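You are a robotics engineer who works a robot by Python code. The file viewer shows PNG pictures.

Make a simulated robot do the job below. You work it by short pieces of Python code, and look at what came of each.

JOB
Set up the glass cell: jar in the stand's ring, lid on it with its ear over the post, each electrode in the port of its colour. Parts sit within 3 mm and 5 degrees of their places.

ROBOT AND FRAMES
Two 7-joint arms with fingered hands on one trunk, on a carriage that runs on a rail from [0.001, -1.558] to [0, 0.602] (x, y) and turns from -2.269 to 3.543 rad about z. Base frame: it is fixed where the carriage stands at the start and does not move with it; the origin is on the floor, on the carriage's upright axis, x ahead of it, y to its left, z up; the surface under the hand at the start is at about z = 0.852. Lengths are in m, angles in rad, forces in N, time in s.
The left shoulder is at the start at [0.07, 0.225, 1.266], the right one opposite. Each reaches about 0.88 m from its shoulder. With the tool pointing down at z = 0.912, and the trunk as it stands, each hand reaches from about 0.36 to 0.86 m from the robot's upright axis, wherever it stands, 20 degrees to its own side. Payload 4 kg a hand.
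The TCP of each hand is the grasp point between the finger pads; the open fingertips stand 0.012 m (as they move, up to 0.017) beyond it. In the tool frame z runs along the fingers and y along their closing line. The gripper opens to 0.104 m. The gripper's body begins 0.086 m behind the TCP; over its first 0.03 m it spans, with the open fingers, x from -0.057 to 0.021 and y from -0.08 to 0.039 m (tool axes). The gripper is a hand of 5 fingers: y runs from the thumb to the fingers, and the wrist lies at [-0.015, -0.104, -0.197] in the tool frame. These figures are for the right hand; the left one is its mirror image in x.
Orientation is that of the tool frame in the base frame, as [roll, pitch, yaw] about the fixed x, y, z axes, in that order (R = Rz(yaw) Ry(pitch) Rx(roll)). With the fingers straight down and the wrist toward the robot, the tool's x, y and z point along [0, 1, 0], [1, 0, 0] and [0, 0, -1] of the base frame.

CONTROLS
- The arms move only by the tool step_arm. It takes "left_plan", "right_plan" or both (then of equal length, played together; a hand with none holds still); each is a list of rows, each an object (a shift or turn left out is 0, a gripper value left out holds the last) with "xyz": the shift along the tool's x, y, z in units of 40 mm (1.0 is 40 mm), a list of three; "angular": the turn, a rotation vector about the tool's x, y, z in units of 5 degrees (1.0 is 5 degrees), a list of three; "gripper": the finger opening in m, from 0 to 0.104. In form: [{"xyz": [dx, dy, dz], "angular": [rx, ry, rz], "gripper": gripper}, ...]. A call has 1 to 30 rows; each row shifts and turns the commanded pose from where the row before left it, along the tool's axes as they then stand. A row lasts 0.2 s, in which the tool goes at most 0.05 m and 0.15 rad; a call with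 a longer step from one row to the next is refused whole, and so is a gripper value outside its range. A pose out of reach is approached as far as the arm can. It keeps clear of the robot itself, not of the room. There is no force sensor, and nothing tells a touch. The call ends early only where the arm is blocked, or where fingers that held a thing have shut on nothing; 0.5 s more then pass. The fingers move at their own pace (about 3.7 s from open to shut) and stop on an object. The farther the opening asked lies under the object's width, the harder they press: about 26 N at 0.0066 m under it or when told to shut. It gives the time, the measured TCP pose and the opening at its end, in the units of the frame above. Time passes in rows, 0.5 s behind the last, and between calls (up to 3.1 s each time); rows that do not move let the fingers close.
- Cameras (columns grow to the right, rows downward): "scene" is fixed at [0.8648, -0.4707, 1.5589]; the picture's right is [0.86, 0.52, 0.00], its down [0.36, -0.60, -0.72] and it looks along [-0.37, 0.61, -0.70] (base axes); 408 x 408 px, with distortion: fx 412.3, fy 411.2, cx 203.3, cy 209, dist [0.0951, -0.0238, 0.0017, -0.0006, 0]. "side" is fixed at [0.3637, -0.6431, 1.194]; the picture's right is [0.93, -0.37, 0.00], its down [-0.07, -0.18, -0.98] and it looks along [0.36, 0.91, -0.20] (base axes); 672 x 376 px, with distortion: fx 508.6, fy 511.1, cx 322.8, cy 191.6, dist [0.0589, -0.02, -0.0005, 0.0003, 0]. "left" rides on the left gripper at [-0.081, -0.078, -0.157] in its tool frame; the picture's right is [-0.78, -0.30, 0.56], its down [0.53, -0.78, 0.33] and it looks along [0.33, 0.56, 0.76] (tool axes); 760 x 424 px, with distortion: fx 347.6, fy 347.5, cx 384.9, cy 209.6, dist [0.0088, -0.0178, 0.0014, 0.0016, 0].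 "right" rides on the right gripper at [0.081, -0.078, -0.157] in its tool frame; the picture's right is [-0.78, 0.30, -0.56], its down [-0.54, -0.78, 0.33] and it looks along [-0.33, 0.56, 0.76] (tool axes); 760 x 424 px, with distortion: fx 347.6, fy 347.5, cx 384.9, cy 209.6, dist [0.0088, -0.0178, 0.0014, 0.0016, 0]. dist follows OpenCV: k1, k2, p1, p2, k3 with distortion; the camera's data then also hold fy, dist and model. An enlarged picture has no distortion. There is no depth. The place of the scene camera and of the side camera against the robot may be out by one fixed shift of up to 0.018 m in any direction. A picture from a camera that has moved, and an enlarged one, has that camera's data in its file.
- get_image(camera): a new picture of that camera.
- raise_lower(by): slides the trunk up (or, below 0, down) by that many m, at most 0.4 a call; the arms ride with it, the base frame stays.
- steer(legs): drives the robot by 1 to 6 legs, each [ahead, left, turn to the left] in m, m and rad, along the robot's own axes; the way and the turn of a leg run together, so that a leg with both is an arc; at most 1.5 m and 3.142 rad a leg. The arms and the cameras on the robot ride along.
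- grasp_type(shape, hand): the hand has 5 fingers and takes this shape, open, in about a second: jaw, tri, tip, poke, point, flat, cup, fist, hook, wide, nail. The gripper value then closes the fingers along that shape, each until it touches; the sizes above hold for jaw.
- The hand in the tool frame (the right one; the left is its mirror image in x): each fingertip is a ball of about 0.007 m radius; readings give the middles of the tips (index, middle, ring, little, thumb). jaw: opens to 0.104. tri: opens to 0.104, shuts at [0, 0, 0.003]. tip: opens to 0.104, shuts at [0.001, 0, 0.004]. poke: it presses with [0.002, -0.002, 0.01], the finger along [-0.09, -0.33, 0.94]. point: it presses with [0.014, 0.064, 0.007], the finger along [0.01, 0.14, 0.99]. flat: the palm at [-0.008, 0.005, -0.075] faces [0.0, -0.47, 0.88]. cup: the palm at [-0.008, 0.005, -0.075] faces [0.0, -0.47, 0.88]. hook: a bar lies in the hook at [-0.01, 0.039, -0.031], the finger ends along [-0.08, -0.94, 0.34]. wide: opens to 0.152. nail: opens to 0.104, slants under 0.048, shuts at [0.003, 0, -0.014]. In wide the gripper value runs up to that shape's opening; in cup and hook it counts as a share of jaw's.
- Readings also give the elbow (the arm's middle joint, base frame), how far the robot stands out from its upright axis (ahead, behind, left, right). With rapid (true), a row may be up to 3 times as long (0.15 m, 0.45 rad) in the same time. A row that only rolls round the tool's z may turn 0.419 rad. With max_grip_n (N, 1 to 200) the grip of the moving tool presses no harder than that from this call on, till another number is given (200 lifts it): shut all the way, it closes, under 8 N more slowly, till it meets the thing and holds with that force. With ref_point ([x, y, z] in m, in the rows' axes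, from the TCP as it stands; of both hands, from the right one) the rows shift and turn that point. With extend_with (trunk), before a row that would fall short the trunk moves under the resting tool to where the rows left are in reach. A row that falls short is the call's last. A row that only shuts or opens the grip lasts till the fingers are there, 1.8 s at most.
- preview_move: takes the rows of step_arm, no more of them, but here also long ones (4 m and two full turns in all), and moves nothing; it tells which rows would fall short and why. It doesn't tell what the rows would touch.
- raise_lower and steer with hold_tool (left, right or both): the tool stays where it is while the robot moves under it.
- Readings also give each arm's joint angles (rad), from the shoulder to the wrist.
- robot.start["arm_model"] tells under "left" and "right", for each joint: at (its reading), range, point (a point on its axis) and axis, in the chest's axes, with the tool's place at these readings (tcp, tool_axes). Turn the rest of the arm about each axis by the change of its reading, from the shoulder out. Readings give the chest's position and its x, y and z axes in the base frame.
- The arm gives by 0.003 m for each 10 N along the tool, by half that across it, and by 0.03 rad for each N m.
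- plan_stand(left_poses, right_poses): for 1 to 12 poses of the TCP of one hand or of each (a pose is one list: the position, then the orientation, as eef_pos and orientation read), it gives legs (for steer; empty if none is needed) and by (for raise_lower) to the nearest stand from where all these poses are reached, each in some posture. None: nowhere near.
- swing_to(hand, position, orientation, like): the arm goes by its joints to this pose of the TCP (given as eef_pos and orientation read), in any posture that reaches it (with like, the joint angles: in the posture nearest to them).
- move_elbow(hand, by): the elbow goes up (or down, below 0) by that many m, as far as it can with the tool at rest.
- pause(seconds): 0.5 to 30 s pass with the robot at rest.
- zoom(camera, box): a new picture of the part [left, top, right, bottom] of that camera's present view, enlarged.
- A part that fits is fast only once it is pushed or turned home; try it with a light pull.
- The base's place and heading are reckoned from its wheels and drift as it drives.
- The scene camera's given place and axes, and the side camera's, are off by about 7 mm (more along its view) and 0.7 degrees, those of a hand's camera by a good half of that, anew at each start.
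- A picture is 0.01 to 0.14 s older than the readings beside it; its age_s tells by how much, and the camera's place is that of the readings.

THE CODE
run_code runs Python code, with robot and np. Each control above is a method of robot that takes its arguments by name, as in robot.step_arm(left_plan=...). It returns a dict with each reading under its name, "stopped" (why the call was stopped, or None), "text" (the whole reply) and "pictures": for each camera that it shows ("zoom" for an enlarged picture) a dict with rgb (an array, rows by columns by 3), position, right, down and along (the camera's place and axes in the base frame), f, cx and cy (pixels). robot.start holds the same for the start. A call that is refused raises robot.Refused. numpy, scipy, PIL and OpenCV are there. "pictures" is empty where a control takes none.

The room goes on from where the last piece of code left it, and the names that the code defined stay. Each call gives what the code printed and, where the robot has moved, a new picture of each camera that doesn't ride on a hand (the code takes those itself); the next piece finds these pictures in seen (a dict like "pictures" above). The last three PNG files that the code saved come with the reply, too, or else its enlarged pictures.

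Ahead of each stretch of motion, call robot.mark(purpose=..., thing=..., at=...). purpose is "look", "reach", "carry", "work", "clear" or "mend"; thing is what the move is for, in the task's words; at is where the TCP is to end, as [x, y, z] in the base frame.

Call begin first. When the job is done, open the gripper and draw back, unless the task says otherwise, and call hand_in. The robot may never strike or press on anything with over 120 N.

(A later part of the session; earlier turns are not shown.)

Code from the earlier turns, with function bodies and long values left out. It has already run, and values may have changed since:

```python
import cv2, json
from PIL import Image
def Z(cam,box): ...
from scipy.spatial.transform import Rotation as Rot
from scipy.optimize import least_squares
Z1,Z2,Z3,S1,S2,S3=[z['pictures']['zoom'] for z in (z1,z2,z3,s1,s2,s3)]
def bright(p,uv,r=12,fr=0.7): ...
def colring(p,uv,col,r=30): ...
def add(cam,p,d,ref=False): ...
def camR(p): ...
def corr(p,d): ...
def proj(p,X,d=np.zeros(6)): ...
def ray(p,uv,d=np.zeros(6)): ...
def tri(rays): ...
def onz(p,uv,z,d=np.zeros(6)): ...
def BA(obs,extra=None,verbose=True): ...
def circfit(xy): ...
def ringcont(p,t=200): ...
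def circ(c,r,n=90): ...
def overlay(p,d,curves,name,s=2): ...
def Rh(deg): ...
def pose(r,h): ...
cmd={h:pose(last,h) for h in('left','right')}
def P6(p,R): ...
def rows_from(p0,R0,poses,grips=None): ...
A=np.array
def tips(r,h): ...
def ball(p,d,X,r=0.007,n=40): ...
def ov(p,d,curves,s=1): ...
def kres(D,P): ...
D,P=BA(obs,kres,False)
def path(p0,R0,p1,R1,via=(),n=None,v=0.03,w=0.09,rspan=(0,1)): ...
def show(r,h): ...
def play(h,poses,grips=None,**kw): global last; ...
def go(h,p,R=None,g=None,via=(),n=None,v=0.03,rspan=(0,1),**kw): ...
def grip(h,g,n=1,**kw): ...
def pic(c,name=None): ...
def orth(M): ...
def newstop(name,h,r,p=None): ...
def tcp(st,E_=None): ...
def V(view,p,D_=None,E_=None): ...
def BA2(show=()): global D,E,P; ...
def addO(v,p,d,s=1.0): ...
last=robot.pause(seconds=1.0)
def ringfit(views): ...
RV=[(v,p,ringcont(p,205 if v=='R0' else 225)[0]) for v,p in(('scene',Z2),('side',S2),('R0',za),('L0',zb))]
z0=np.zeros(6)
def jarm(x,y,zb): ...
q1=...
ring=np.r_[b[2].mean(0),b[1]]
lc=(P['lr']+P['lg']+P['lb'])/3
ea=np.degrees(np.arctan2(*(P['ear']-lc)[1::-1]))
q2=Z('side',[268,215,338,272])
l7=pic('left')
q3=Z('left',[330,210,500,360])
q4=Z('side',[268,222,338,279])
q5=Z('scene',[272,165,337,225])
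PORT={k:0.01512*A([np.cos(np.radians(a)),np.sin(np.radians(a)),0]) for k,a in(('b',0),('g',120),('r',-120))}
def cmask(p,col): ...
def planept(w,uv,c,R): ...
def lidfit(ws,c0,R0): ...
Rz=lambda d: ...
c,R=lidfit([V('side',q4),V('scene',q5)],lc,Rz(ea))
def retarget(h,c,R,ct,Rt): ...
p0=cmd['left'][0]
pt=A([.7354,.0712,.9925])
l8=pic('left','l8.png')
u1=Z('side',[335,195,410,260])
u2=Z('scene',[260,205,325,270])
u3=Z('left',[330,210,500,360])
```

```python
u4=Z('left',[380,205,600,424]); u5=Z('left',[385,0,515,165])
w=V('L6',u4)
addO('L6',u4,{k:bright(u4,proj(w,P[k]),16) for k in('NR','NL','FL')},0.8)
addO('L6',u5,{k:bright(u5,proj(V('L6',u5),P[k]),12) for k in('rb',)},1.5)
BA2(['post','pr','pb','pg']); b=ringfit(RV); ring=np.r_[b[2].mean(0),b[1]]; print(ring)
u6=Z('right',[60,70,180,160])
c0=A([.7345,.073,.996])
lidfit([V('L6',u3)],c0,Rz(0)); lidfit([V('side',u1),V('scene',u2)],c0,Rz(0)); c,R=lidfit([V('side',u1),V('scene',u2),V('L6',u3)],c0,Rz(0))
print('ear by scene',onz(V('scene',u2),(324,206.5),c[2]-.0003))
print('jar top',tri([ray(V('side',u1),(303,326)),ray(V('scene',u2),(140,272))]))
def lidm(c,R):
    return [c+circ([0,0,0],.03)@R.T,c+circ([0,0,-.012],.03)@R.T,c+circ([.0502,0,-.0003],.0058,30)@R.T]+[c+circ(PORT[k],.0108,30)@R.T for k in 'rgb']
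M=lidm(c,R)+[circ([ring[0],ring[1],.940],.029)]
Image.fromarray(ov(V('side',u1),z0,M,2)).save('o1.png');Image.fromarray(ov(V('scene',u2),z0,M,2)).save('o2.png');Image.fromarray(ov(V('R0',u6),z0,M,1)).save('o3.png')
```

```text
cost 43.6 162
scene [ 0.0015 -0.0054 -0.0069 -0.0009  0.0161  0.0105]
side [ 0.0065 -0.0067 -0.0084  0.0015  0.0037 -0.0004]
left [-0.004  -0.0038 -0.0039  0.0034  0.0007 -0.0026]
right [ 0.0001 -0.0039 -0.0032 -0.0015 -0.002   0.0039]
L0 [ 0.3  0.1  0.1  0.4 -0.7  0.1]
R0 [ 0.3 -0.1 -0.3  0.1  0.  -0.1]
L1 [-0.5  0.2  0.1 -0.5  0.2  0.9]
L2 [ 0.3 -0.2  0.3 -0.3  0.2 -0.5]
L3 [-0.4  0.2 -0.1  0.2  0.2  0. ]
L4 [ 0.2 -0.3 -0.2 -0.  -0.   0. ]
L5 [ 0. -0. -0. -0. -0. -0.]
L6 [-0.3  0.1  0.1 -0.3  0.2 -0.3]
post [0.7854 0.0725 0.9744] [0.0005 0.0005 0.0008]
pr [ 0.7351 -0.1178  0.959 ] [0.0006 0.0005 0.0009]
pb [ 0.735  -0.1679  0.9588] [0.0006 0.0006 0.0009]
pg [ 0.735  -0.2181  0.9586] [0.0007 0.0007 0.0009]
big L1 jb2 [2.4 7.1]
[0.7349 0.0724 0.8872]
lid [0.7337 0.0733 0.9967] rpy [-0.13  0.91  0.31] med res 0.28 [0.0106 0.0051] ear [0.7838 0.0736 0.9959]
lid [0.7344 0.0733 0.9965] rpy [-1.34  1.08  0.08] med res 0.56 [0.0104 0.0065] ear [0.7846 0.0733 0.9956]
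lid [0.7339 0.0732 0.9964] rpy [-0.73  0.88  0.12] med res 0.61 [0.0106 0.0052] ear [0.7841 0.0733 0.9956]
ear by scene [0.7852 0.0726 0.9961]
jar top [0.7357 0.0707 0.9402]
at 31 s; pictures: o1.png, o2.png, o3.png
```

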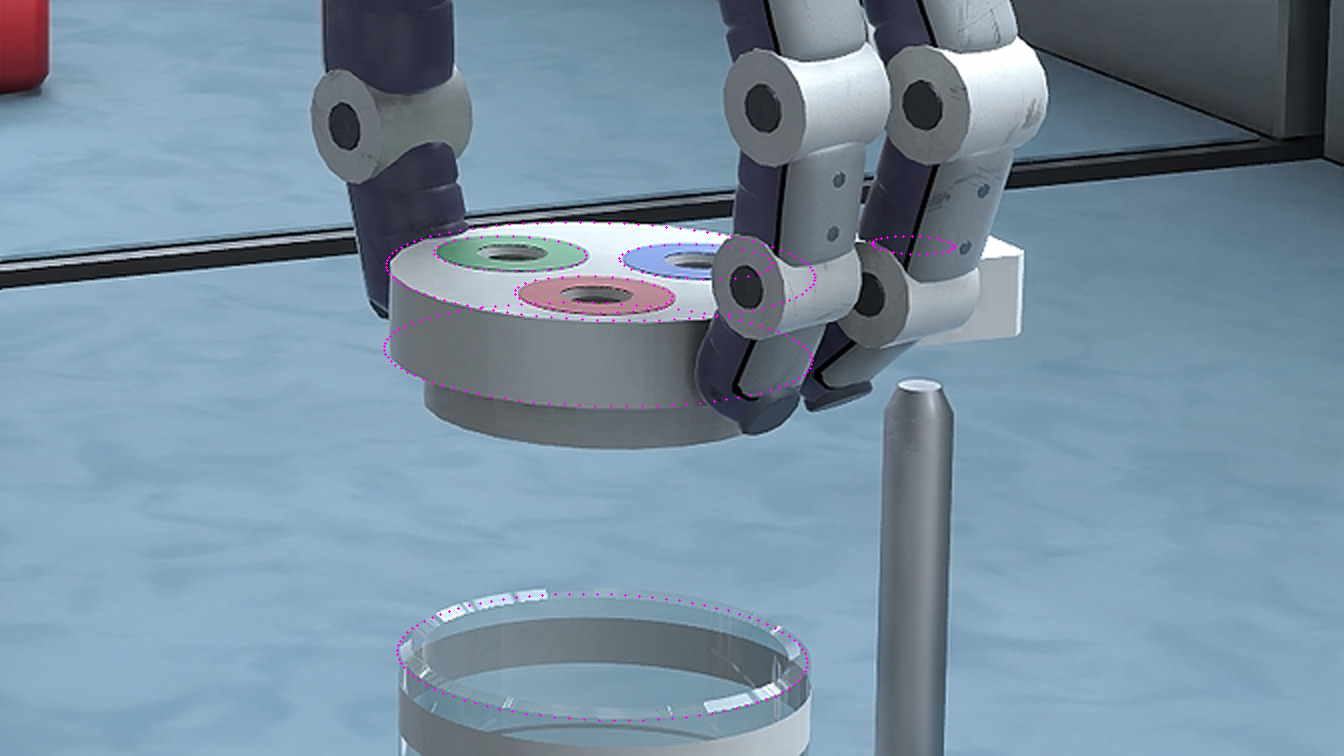

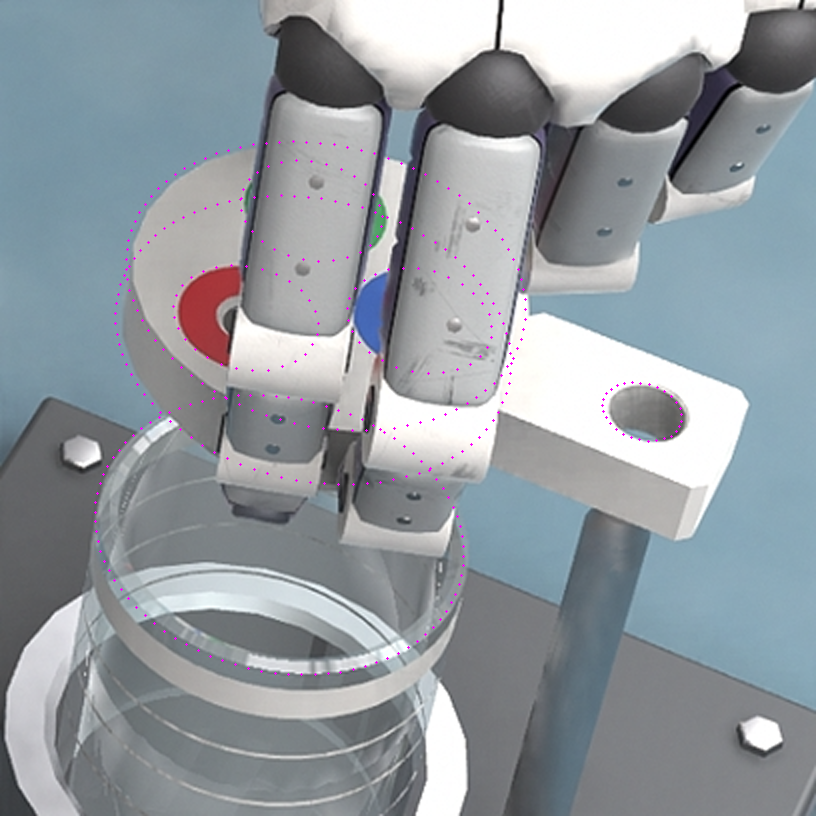

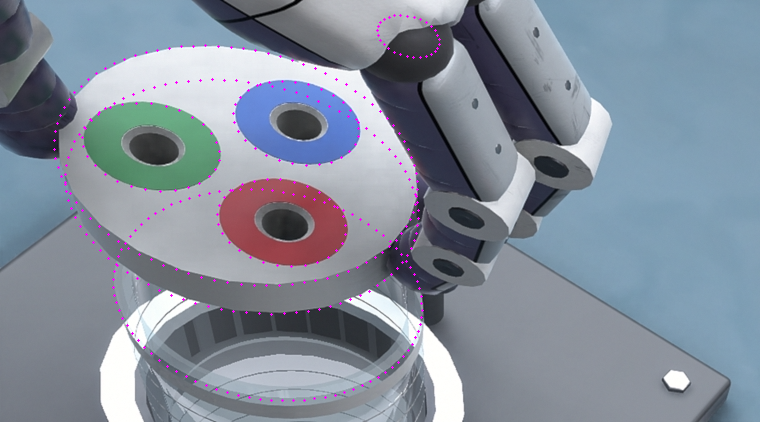

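```python
c=A([.7344,.0731,.9964]); R=Rot.from_euler('xyz',[-.5,.85,.12],degrees=True).as_matrix()
pt,Rt=retarget('left',c,R,A([.7352,.0724,.962]),Rz(0)); print(pt)
robot.mark(purpose='carry',thing='lid',at=[float(pt[0]),float(pt[1]),.948])
go('left',pt,Rt,via=[[pt[0],pt[1],.992],[pt[0],pt[1],.99]],n=8,rspan=(0,0.3))
l9=pic('left'); newstop('L7','left',last,l9)
u1=Z('side',[335,210,410,275]); u2=Z('scene',[258,212,323,277]); u3=Z('left',[330,210,500,360]); u6=Z('right',[50,80,170,170])
c,R=lidfit([V('side',u1),V('R0',u6),V('L7',u3)],A([.7352,.0724,.962]),Rz(0))
M=lidm(c,R)+[circ([ring[0],ring[1],.940],.029)]
Image.fromarray(ov(V('side',u1),z0,M,2)).save('o1.png');Image.fromarray(u2['rgb']).save('o2.png')
```

```text
[0.7363 0.0705 0.9581]
t 32.6 stopped None | pos [0.7357 0.0704 0.9579] err mm [-0.6 -0.1 -0.2] rot err deg [-0.19 -0.01 -0.19] w 0.051 chest [0.0003, 0.001, 1.2657]
  tips [[-0.0079, 0.0314, 0.0037], [0.0089, 0.0309, 0.0043], [0.0256, -0.0034, -0.0649], [0.0364, -0.0061, -0.0709], [0.0, -0.0368, 0.0029]] q [1.278, 0.131, -1.04, 0.504, 1.536, -1.143, -1.023]
lid [0.7339 0.0727 0.9626] rpy [ 1.45 -1.44 -0.54] med res 0.64 [0.0106 0.0051] ear [0.7841 0.0722 0.9639]
at 33 s; pictures: scene, side, o1.png, o2.png
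```

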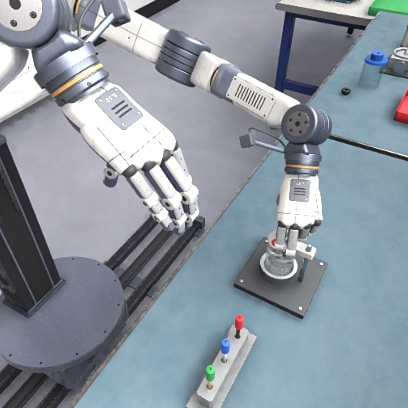

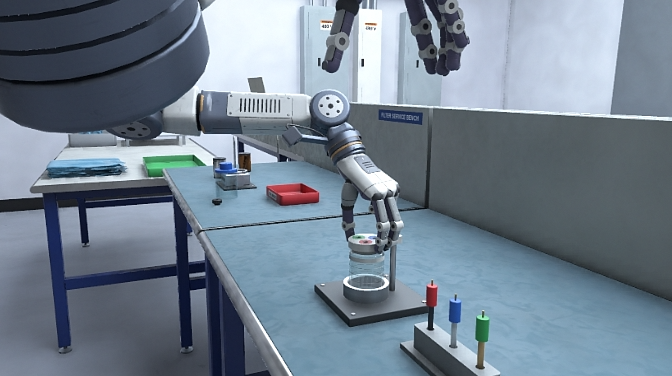

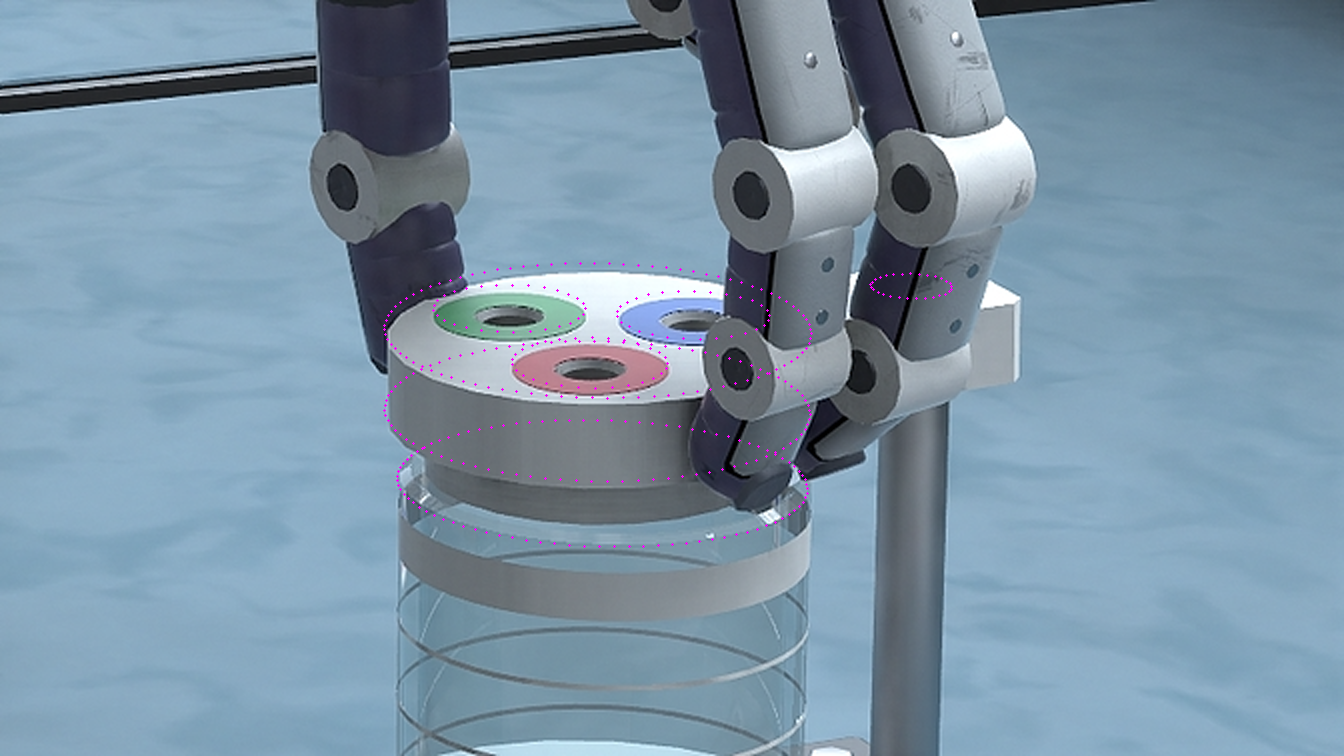

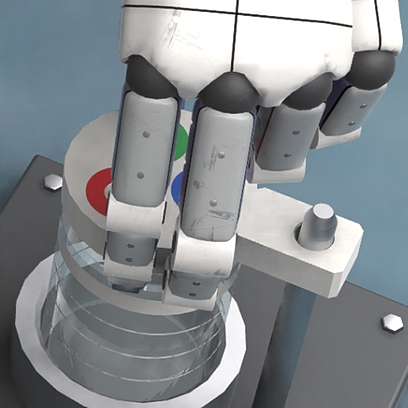

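```python
p=cmd['left'][0]+[.0005,0,0]
robot.mark(purpose='work',thing='lid',at=[float(p[0]),float(p[1]),.9465])
go('left',[p[0],p[1],.9465],via=[[p[0],p[1],.957]],n=5)
l10=pic('left'); newstop('L8','left',last,l10)
u1=Z('side',[335,215,410,280]); u2=Z('scene',[258,212,323,277]); u3=Z('left',[330,210,500,360]); u6=Z('right',[50,85,170,175])
for ws in ([V('side',u1),V('R0',u6)],[V('L8',u3)]): lidfit(ws,A([.7352,.0724,.952]),Rz(0))
Image.fromarray(ov(V('side',u1),z0,[],2)).save('o1.png');Image.fromarray(u2['rgb']).save('o2.png');Image.fromarray(u6['rgb']).save('o3.png')
```

```text
t 33.9 stopped None | pos [0.7357 0.0702 0.9488] err mm [-1.1 -0.3  2.3] rot err deg [-0.2  -0.14 -0.08] w 0.0508 chest [-0.0006, 0.001, 1.2664]
  tips [[-0.0087, 0.0307, 0.0045], [0.0089, 0.0309, 0.0043], [0.0256, -0.0034, -0.0649], [0.0364, -0.0061, -0.0709], [0.0, -0.0368, 0.0029]] q [1.274, 0.108, -1.031, 0.452, 1.539, -1.131, -1.061]
lid [0.7355 0.0726 0.9525] rpy [-0.09 -0.01 -0.94] med res 0.39 [0.0106 0.0052] ear [0.7857 0.0718 0.9525]
lid [0.7347 0.0725 0.9533] rpy [ 0.34  0.13 -0.78] med res 0.28 [0.0106 0.0051] ear [0.7849 0.0718 0.9532]
at 34 s; pictures: scene, side, o1.png, o2.png, o3.png
```

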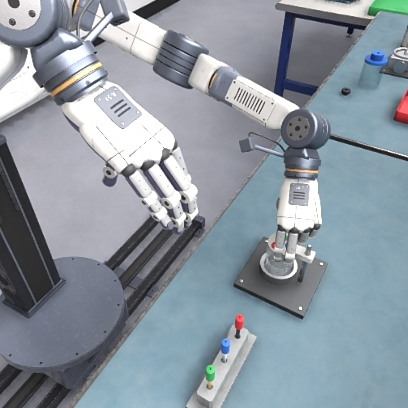

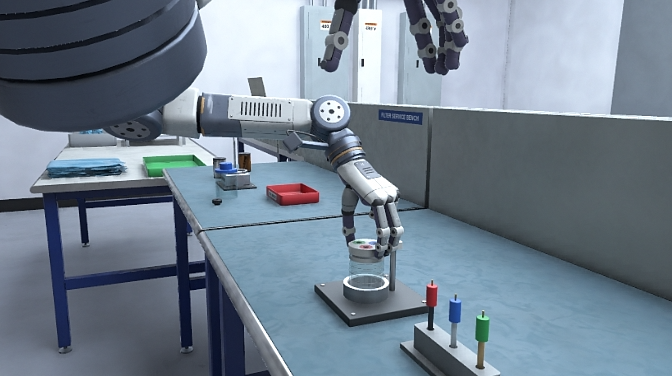

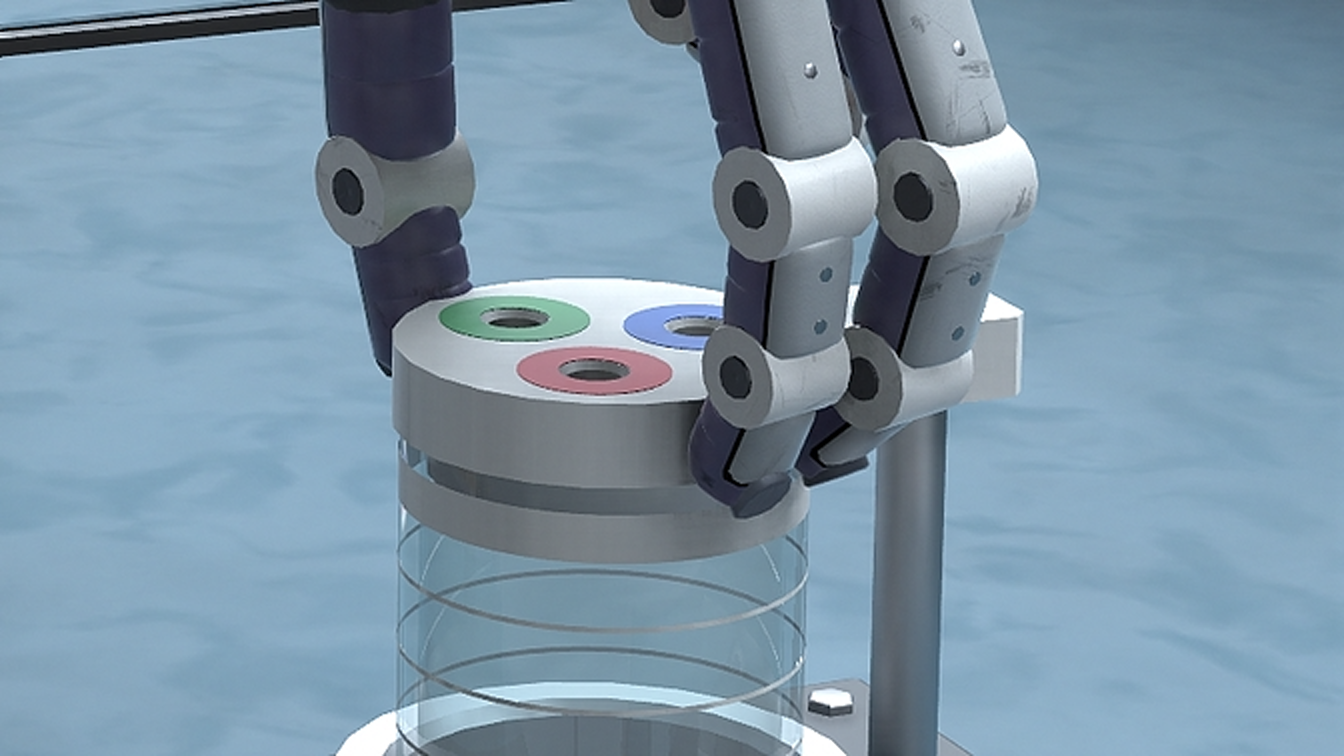

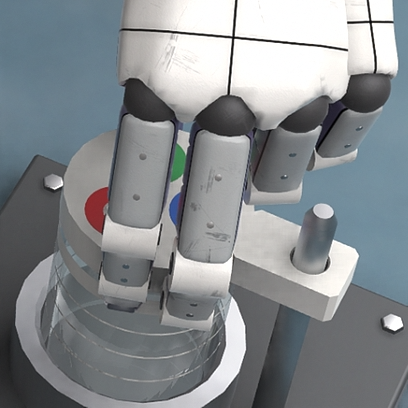

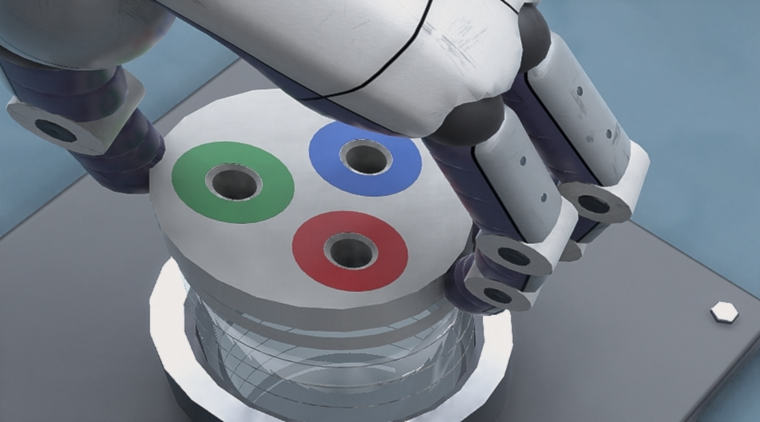

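```python
p=cmd['left'][0]
robot.mark(purpose='clear',thing='lid',at=[.70,.33,1.10])
grip('left',0.076)
ps=path(*cmd['left'],A([.70,.33,1.10]),Rh(-20),via=[[p[0],p[1],1.0],[p[0],p[1],1.03],[p[0],p[1],1.07],[.72,.15,1.10]],v=0.032,rspan=(0.25,1))
print(A([q for q,_ in ps[:8]]))
play('left',ps)
l11=pic('left','l11.png'); newstop('L9','left',last,l11)
for nm,xy,hs in (('g',(.728,.0857),(10,20,30)),('b',(.7505,.0723),(25,30,35,40)),('r',(.7277,.0596),(-15,-20,-25,-30))):
    for hh in hs:
        print(nm,hh,robot.preview_move(right_plan=rows_from(*cmd['right'],[(A([.735,-.17,.95]),Rh(15)),(A([.735,-.17,1.05]),Rh(15)),(A([*xy,1.06]),Rh(hh)),(A([*xy,.972]),Rh(hh))]))['text'].split('\n')[0][:150])
```

```text
t 35.2 stopped None | pos [0.7365 0.0715 0.9473] err mm [-0.3  1.   0.8] rot err deg [-0.15 -0.12 -0.19] w 0.0782 chest [-0.0006, 0.0003, 1.2668]
  tips [[-0.008, 0.0448, 0.0045], [0.0095, 0.0449, 0.0043], [0.0247, -0.0071, -0.0574], [0.0369, -0.0085, -0.0628], [-0.0005, -0.0466, 0.0037]] q [1.271, 0.106, -1.031, 0.449, 1.539, -1.129, -1.065]
[[0.7368 0.0705 0.9494]
 [0.7368 0.0705 0.9576]
 [0.7367 0.0706 0.9705]
 [0.7367 0.0709 0.9875]
 [0.7363 0.0726 1.0078]
 [0.7352 0.0789 1.0301]
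 [0.7326 0.0934 1.0507]
 [0.7289 0.115  1.0664]]
t 39.5 stopped None | pos [0.698  0.3308 1.1013] err mm [-2.   0.8  1.3] rot err deg [-0.05 -0.14  0.07] w 0.0782 chest [-0.0008, 0.0003, 1.2666]
  tips [[-0.008, 0.0448, 0.0045], [0.0095, 0.0449, 0.0043], [0.0256, -0.0069, -0.0556], [0.0354, -0.0089, -0.0616], [-0.0005, -0.0466, 0.0037]] q [1.356, 0.848, -1.1, 1.258, 1.333, -1.171, 0.0]
g 10 every row is in reach
g 20 every row is in reach
g 30 every row is in reach
b 25 every row is in reach
b 30 every row is in reach
b 35 right hand would fall short: row 3, 4 (row 3: joint 7 at its end (1 is at the shoulder); short by 0.017 m and 0.017 rad; another posture of the arm re
b 40 right hand would fall short: row 3, 4 (row 3: joint 7 at its end (1 is at the shoulder); short by 0.058 m and 0.105 rad; another posture of the arm re
r -15 every row is in reach
r -20 every row is in reach
r -25 every row is in reach
r -30 every row is in reach
at 40 s; pictures: scene, side, l11.png
```

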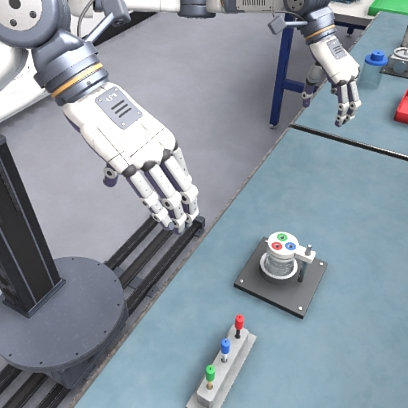

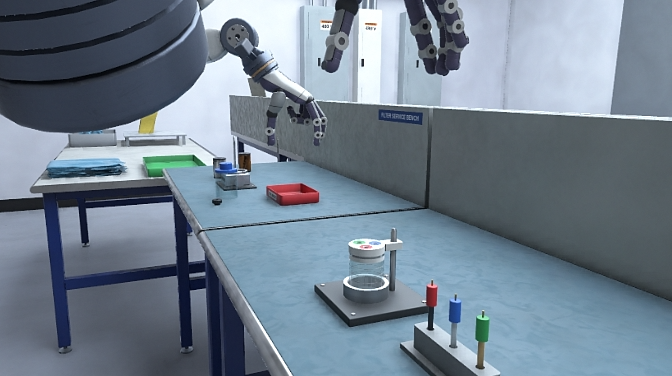

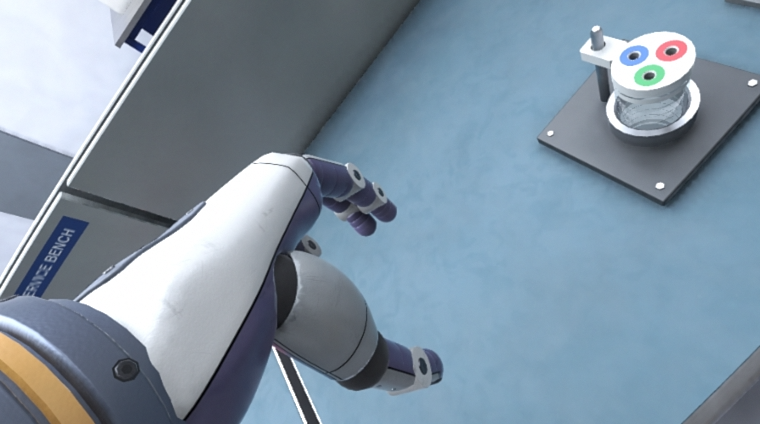

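```python
v1=Z('side',[338,218,410,268]); v2=Z('scene',[262,222,322,272]); v3=Z('right',[50,85,170,175]); v4=Z('left',[570,15,710,110]); v5=Z('left',[530,40,760,210])
w=V('L9',v5); addO('L9',v5,{k:bright(v5,proj(w,P[k]),16) for k in('NR','NL','FL')},0.8)
addO('L9',v4,{'post':bright(v4,proj(V('L9',v4),P['post']),16,0.8)},2)
BA2(['post','pr','pb','pg','hr','hb','hg'])
W=[V('side',v1),V('scene',v2),V('R0',v3),V('L9',v4)]
for w in W: lidfit([w],A([.7355,.0726,.9525]),Rz(-.9))
LC,LR=lidfit(W,A([.7355,.0726,.9525]),Rz(-.9)); ports={k:LC+LR@PORT[k] for k in 'rgb'}; print(ports)
e1=Z('side',[415,275,505,376]); w=V('side',e1)
def elm(top,ax=A([0,0,1.]),L=0.1):
    Rr=Rot.align_vectors([ax],[[0,0,1]])[0].as_matrix()
    return [top]+[top+circ([0,0,-d],r_,24)@Rr.T for d,r_ in((.008,.007),(.034,.007),(.06,.0033),(L,.0033))]
Image.fromarray(ov(w,z0,sum([elm(P['p'+k],L=.068) for k in 'rgb'],[]),2)).save('o1.png')
robot.mark(purpose='reach',thing='green electrode',at=[.735,-.218,.946])
last=robot.grasp_type(shape='tip',hand='right'); show(last,'right')
Image.fromarray(Z('side',[300,0,490,90])['rgb']).save('o2.png')
```

```text
cost 46.0 170
scene [ 0.0014 -0.0053 -0.0067 -0.0007  0.0162  0.0105]
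side [ 0.0066 -0.0067 -0.0081  0.0016  0.0037 -0.0003]
left [-0.0038 -0.0039 -0.004   0.0032  0.0005 -0.0015]
right [ 0.0002 -0.0038 -0.0031 -0.0014 -0.0021  0.004 ]
L0 [ 0.4  0.   0.1 -0.2 -1.   0.7]
R0 [ 0.3 -0.2 -0.3  0.1  0.  -0.1]
L1 [-0.3  0.2  0.1 -0.5  0.1  1. ]
L2 [ 0.3 -0.3  0.3 -0.4  0.1 -0.4]
L3 [-0.4  0.3 -0.1  0.2  0.1  0.1]
L4 [ 0.2 -0.3 -0.2 -0.  -0.   0. ]
L5 [-0.  0.  0.  0. -0. -0.]
L6 [-0.2 -0.   0.2 -0.5  0.2  0.1]
L7 [ 0. -0.  0.  0. -0.  0.]
L8 [ 0.  0.  0. -0. -0. -0.]
L9 [-0.3  0.3 -0.2  1.1  0.3 -1.4]
post [0.7853 0.0724 0.9746] [0.0004 0.0005 0.0008]
pr [ 0.7351 -0.1178  0.9592] [0.0006 0.0005 0.0009]
pb [ 0.735  -0.1679  0.959 ] [0.0006 0.0006 0.0009]
pg [ 0.735  -0.2181  0.9588] [0.0007 0.0006 0.0009]
hr [ 0.7352 -0.1181  0.8905] [0.0006 0.0005 0.001 ]
hb [ 0.735  -0.168   0.8905] [0.0006 0.0006 0.001 ]
hg [ 0.735  -0.2184  0.8905] [0.0007 0.0007 0.001 ]
big L1 jb2 [2.3 7.2]
big side jt2 [ 3.3 -0.5]
lid [0.7323 0.0671 0.9546] rpy [ 0.01 -0.01 -0.88] med res 0.28 [0.0106 0.005 ] ear [0.7825 0.0663 0.9546]
lid [0.7363 0.0684 0.9579] rpy [-0.    0.12 -0.78] med res 0.26 [0.0107 0.005 ] ear [0.7865 0.0677 0.9578]
lid [0.7343 0.0718 0.9551] rpy [-0.01  0.13 -0.84] med res 0.23 [0.0106 0.0051] ear [0.7845 0.0711 0.955 ]
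lid [0.7346 0.0743 0.9544] rpy [-0.03  0.07 -0.72] med res 0.23 [0.0107 0.005 ] ear [0.7848 0.0737 0.9544]
lid [0.7354 0.073  0.9525] rpy [-0.05 -0.07 -0.77] med res 0.39 [0.0107 0.0051] ear [0.7856 0.0723 0.9526]
{'r': array([0.7277, 0.06  , 0.9525]), 'g': array([0.728 , 0.0862, 0.9525]), 'b': array([0.7505, 0.0728, 0.9525])}
t 40.4 stopped None | pos [ 0.6236 -0.1823  1.2266] err mm [ 0.  -1.  -1.6] rot err deg [0. 0. 0.] w 0.1029 chest [-0.0008, 0.0003, 1.2666]
  tips [[0.0014, 0.0585, 0.003], [-0.0087, -0.0036, -0.0442], [-0.0249, -0.0077, -0.0523], [-0.0378, -0.009, -0.057], [0.0002, -0.0588, 0.0014]] q [1.457, 0.614, -0.915, 1.651, -2.164, 1.745, -2.363]
at 40 s; pictures: scene, side, o1.png, o2.png
```

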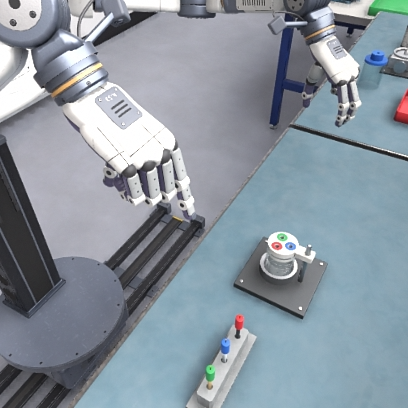

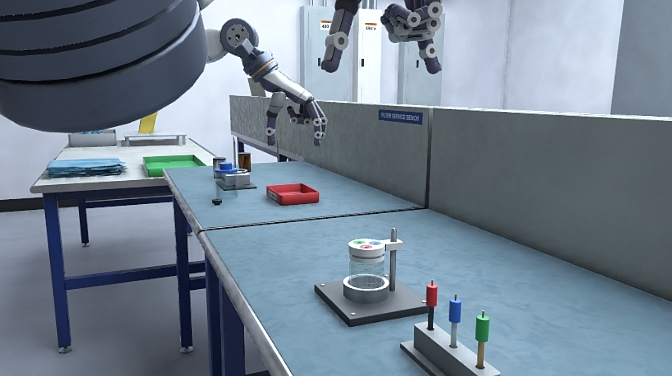

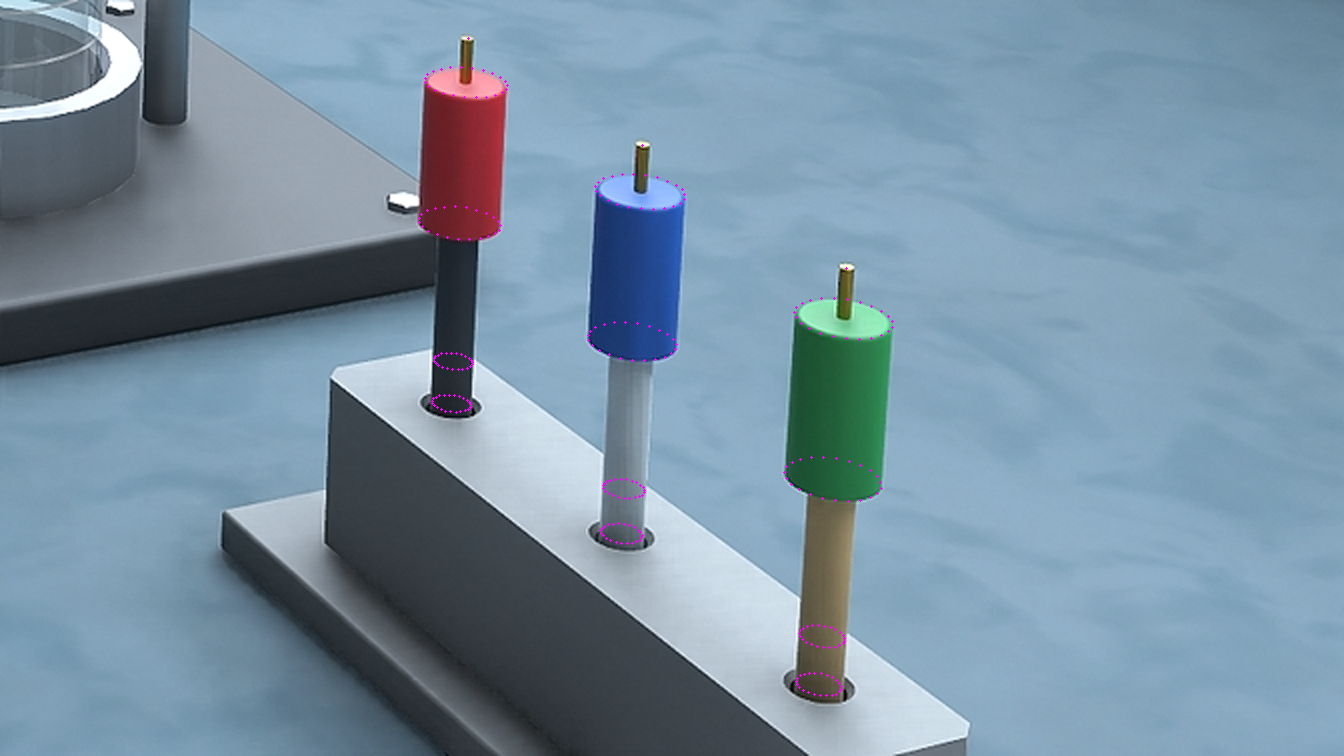

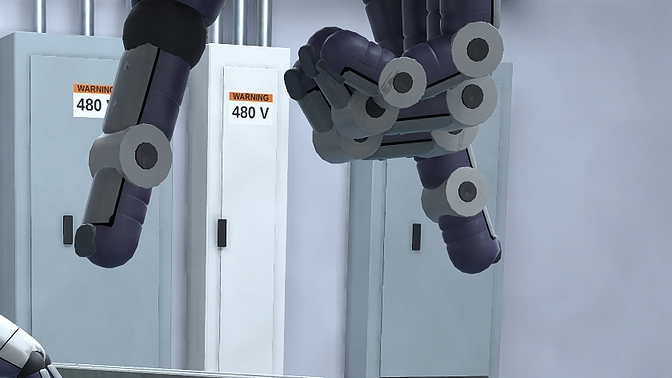

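```python
cmd['right']=(A([.6238,-.1819,1.2274]),Rh(0))
Rg=Rh(10); eg=P['pg'].copy(); pt=A([eg[0],eg[1],.975])-Rg@[.0008,0,0]
robot.mark(purpose='reach',thing='green electrode',at=[float(pt[0]),float(pt[1]),.9465])
go('right',pt,Rg,g=0.034,via=[[pt[0],pt[1],1.12]],v=0.032,rspan=(0,.8))
r1=pic('right','r1.png'); newstop('R1','right',last,r1)
g1=Z('right',[255,190,415,330]); g2=Z('side',[425,255,535,365]); g3=Z('scene',[170,318,260,408])
def tipb(w,h='right'):
    T=tips(last,h); return [ball(w,z0,T[0]),ball(w,z0,T[4])]
M=sum([elm(P['p'+k],L=.068) for k in 'rgb'],[])
def stack(ims):
    W_=max(i.shape[1] for i in ims); return np.vstack([np.pad(i,((0,0),(0,W_-i.shape[1]),(0,0))) for i in ims])
def side_by(ims):
    H=max(i.shape[0] for i in ims); return np.hstack([np.pad(i,((0,H-i.shape[0]),(0,0),(0,0))) for i in ims])
w=V('R1',g1); Image.fromarray(ov(w,z0,M+tipb(w),2)).save('o1.png')
Image.fromarray(side_by([ov(w,z0,M+tipb(w),1) for w in(V('side',g2),V('scene',g3))])).save('o2.png')
```

```text
t 43.6 stopped None | pos [ 0.7349 -0.2182  0.9743] err mm [-0.2  0.7 -0.7] rot err deg [ 0.2   0.19 -0.31] w 0.0315 chest [0.0001, 0.0001, 1.2668]
  tips [[-0.0001, 0.0243, 0.0038], [-0.0092, -0.0025, -0.047], [-0.0253, -0.0071, -0.0552], [-0.0372, -0.0082, -0.0618], [-0.0005, -0.0248, 0.003]] q [1.124, 0.543, -1.026, 1.162, -2.255, 1.068, -2.777]
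at 44 s; pictures: scene, side, r1.png, o1.png, o2.png
```

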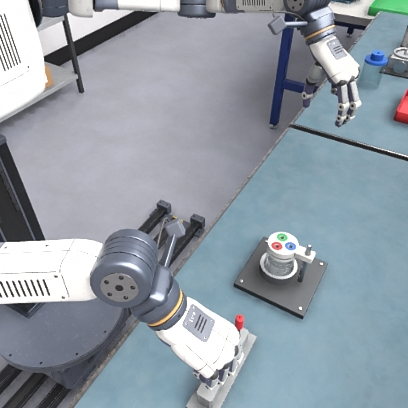

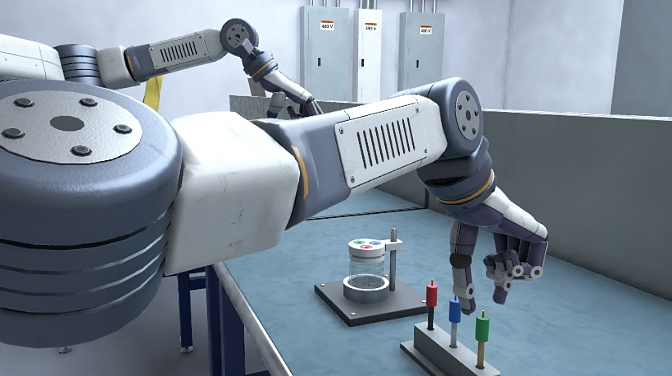

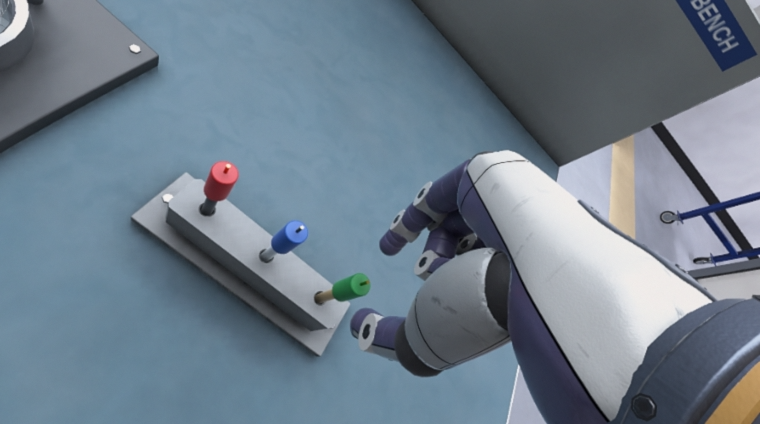

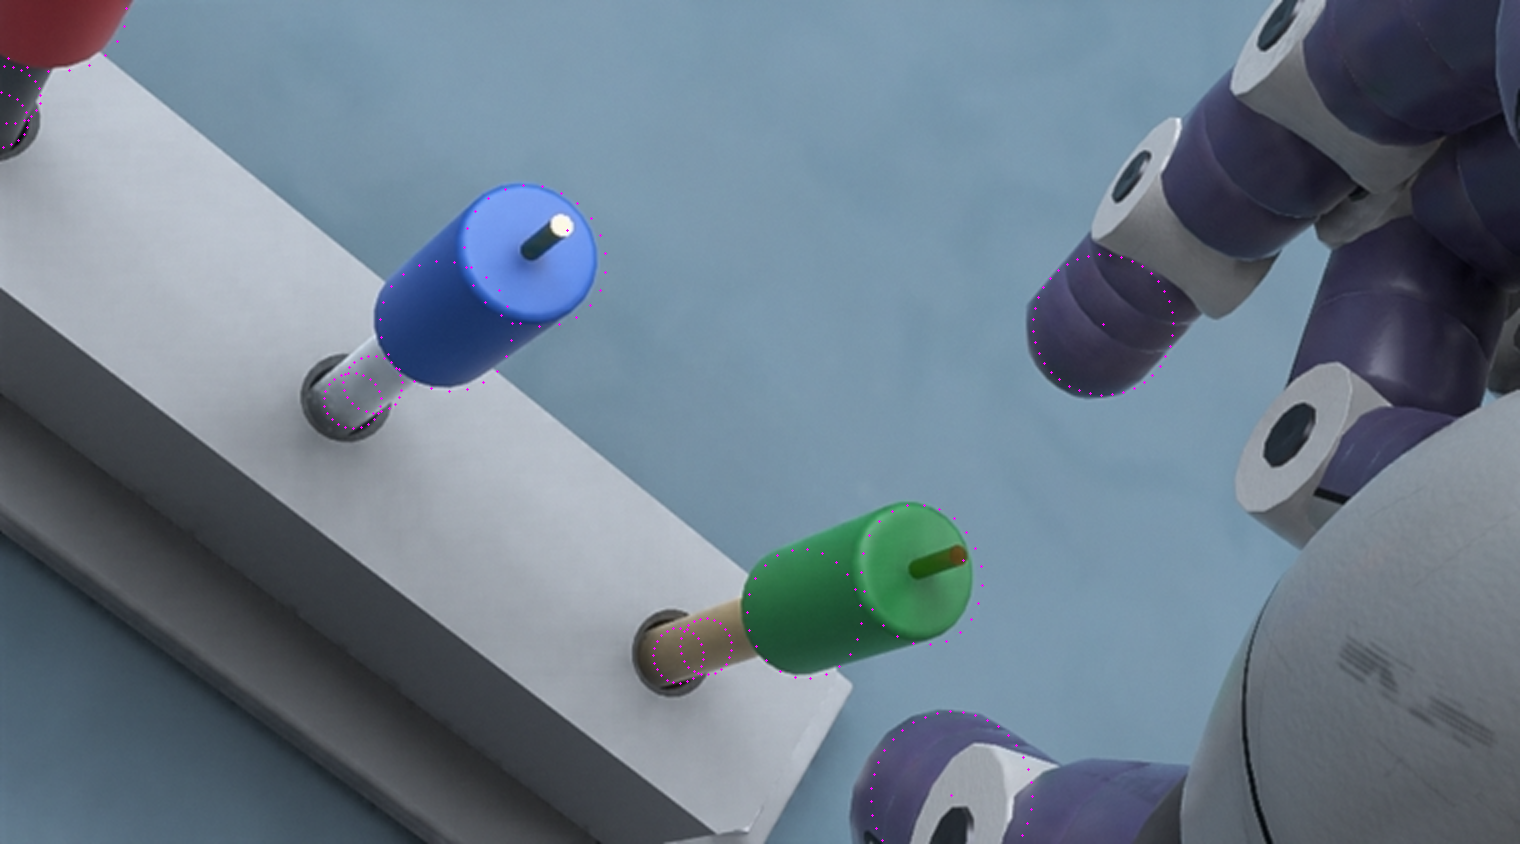

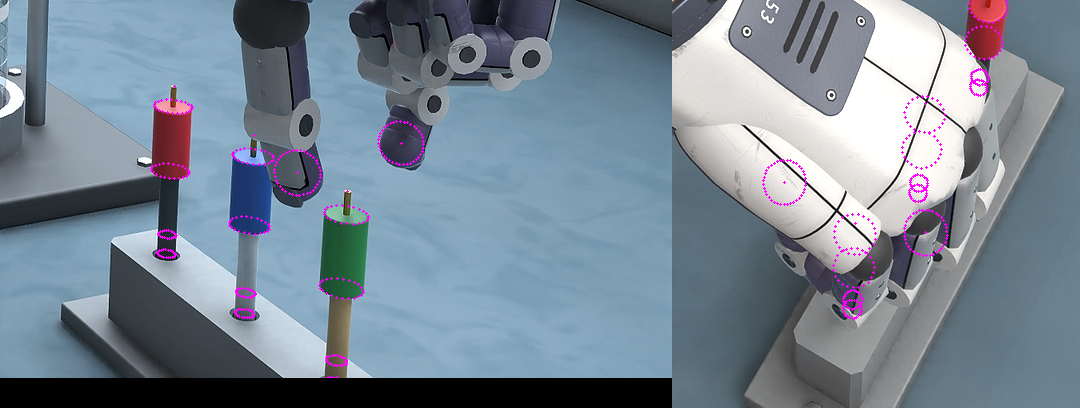

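```python
addO('R1',g1,dict(pb=(280.5,112),pg=(479,277),hb=(172.5,198.5),hg=(334.5,326)),1.2)
addO('R1',r1,dict(FR=bright(r1,(134,48),8),pr=bright(r1,(228,166),5)),0.5)
BA2(['pr','pb','pg']); q,R=tcp('R1'); print('green in tool',(P['pg']-q)@R)
d=(P['pg']-q)@R-A([.0002,0,0]); d[2]=0; pt=cmd['right'][0]+R@d; pt[2]=.9472; print(pt)
go('right',pt,via=[[pt[0],pt[1],.97]],v=0.012)
grip('right',0.0,n=2,max_grip_n=8)
r2=pic('right'); newstop('R2','right',last,r2)
g1=Z('right',[290,210,450,350]); g2=Z('side',[425,276,535,376])
w=V('R2',g1); Image.fromarray(ov(w,z0,elm(P['pg'],L=.068),2)).save('o1.png')
w=V('side',g2); Image.fromarray(ov(w,z0,elm(P['pg'],L=.068),2)).save('o2.png')
```

```text
cost 48.2 182
scene [ 0.0015 -0.0052 -0.0062 -0.0005  0.0162  0.0105]
side [ 0.0067 -0.0069 -0.0076  0.0015  0.0035 -0.0001]
left [-0.0039 -0.0039 -0.0039  0.003   0.0004 -0.0015]
right [ 0.0003 -0.0035 -0.0029 -0.0006 -0.002   0.0037]
L0 [ 0.5 -0.   0.1 -0.1 -1.1  0.7]
R0 [ 0.3  0.1 -0.4  0.8  0.4 -0.2]
L1 [-0.3  0.2  0.1 -0.6  0.1  1. ]
L2 [ 0.3 -0.3  0.3 -0.4  0.2 -0.4]
L3 [-0.5  0.4 -0.1  0.2  0.1  0.1]
L4 [ 0.2 -0.2 -0.1 -0.  -0.   0. ]
L5 [-0.  0. -0.  0.  0.  0.]
L6 [-0.3  0.1  0.1 -0.5  0.3  0.1]
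L7 [-0. -0.  0.  0. -0.  0.]
L8 [ 0.  0. -0.  0. -0. -0.]
L9 [-0.3  0.3 -0.2  1.   0.3 -1.5]
R1 [ 0.  -0.4  0.1 -0.6 -0.5  0.1]
pr [ 0.7351 -0.1176  0.9592] [0.0005 0.0005 0.0008]
pb [ 0.7349 -0.1677  0.9591] [0.0005 0.0005 0.0008]
pg [ 0.735  -0.2178  0.9589] [0.0006 0.0006 0.0008]
big L1 jb2 [2.3 7.2]
green in tool [0.0007 0.0005 0.0154]
[ 0.7355 -0.2183  0.9472]
t 44.8 stopped None | pos [ 0.7347 -0.2183  0.9458] err mm [-0.8  0.  -1.4] rot err deg [ 0.19  0.24 -0.3 ] w 0.0315 chest [0.0001, 0.0001, 1.2668]
  tips [[-0.0001, 0.0243, 0.0038], [-0.0092, -0.0025, -0.047], [-0.0253, -0.0071, -0.0552], [-0.0372, -0.0082, -0.0618], [-0.0005, -0.0248, 0.003]] q [1.091, 0.529, -1.042, 1.129, -2.269, 1.012, -2.779]
t 46.7 stopped None | pos [ 0.7349 -0.2185  0.9463] err mm [-0.6 -0.2 -0.9] rot err deg [ 0.2   0.19 -0.31] w 0.0075 chest [0.0001, 0.0001, 1.2668]
  tips [[0.0007, 0.0093, 0.0039], [-0.009, -0.0029, -0.0556], [-0.0253, -0.0072, -0.0635], [-0.0355, -0.0083, -0.068], [-0.0004, -0.0147, 0.003]] q [1.091, 0.531, -1.042, 1.131, -2.271, 1.012, -2.777]
at 47 s; pictures: scene, side, o1.png, o2.png
```

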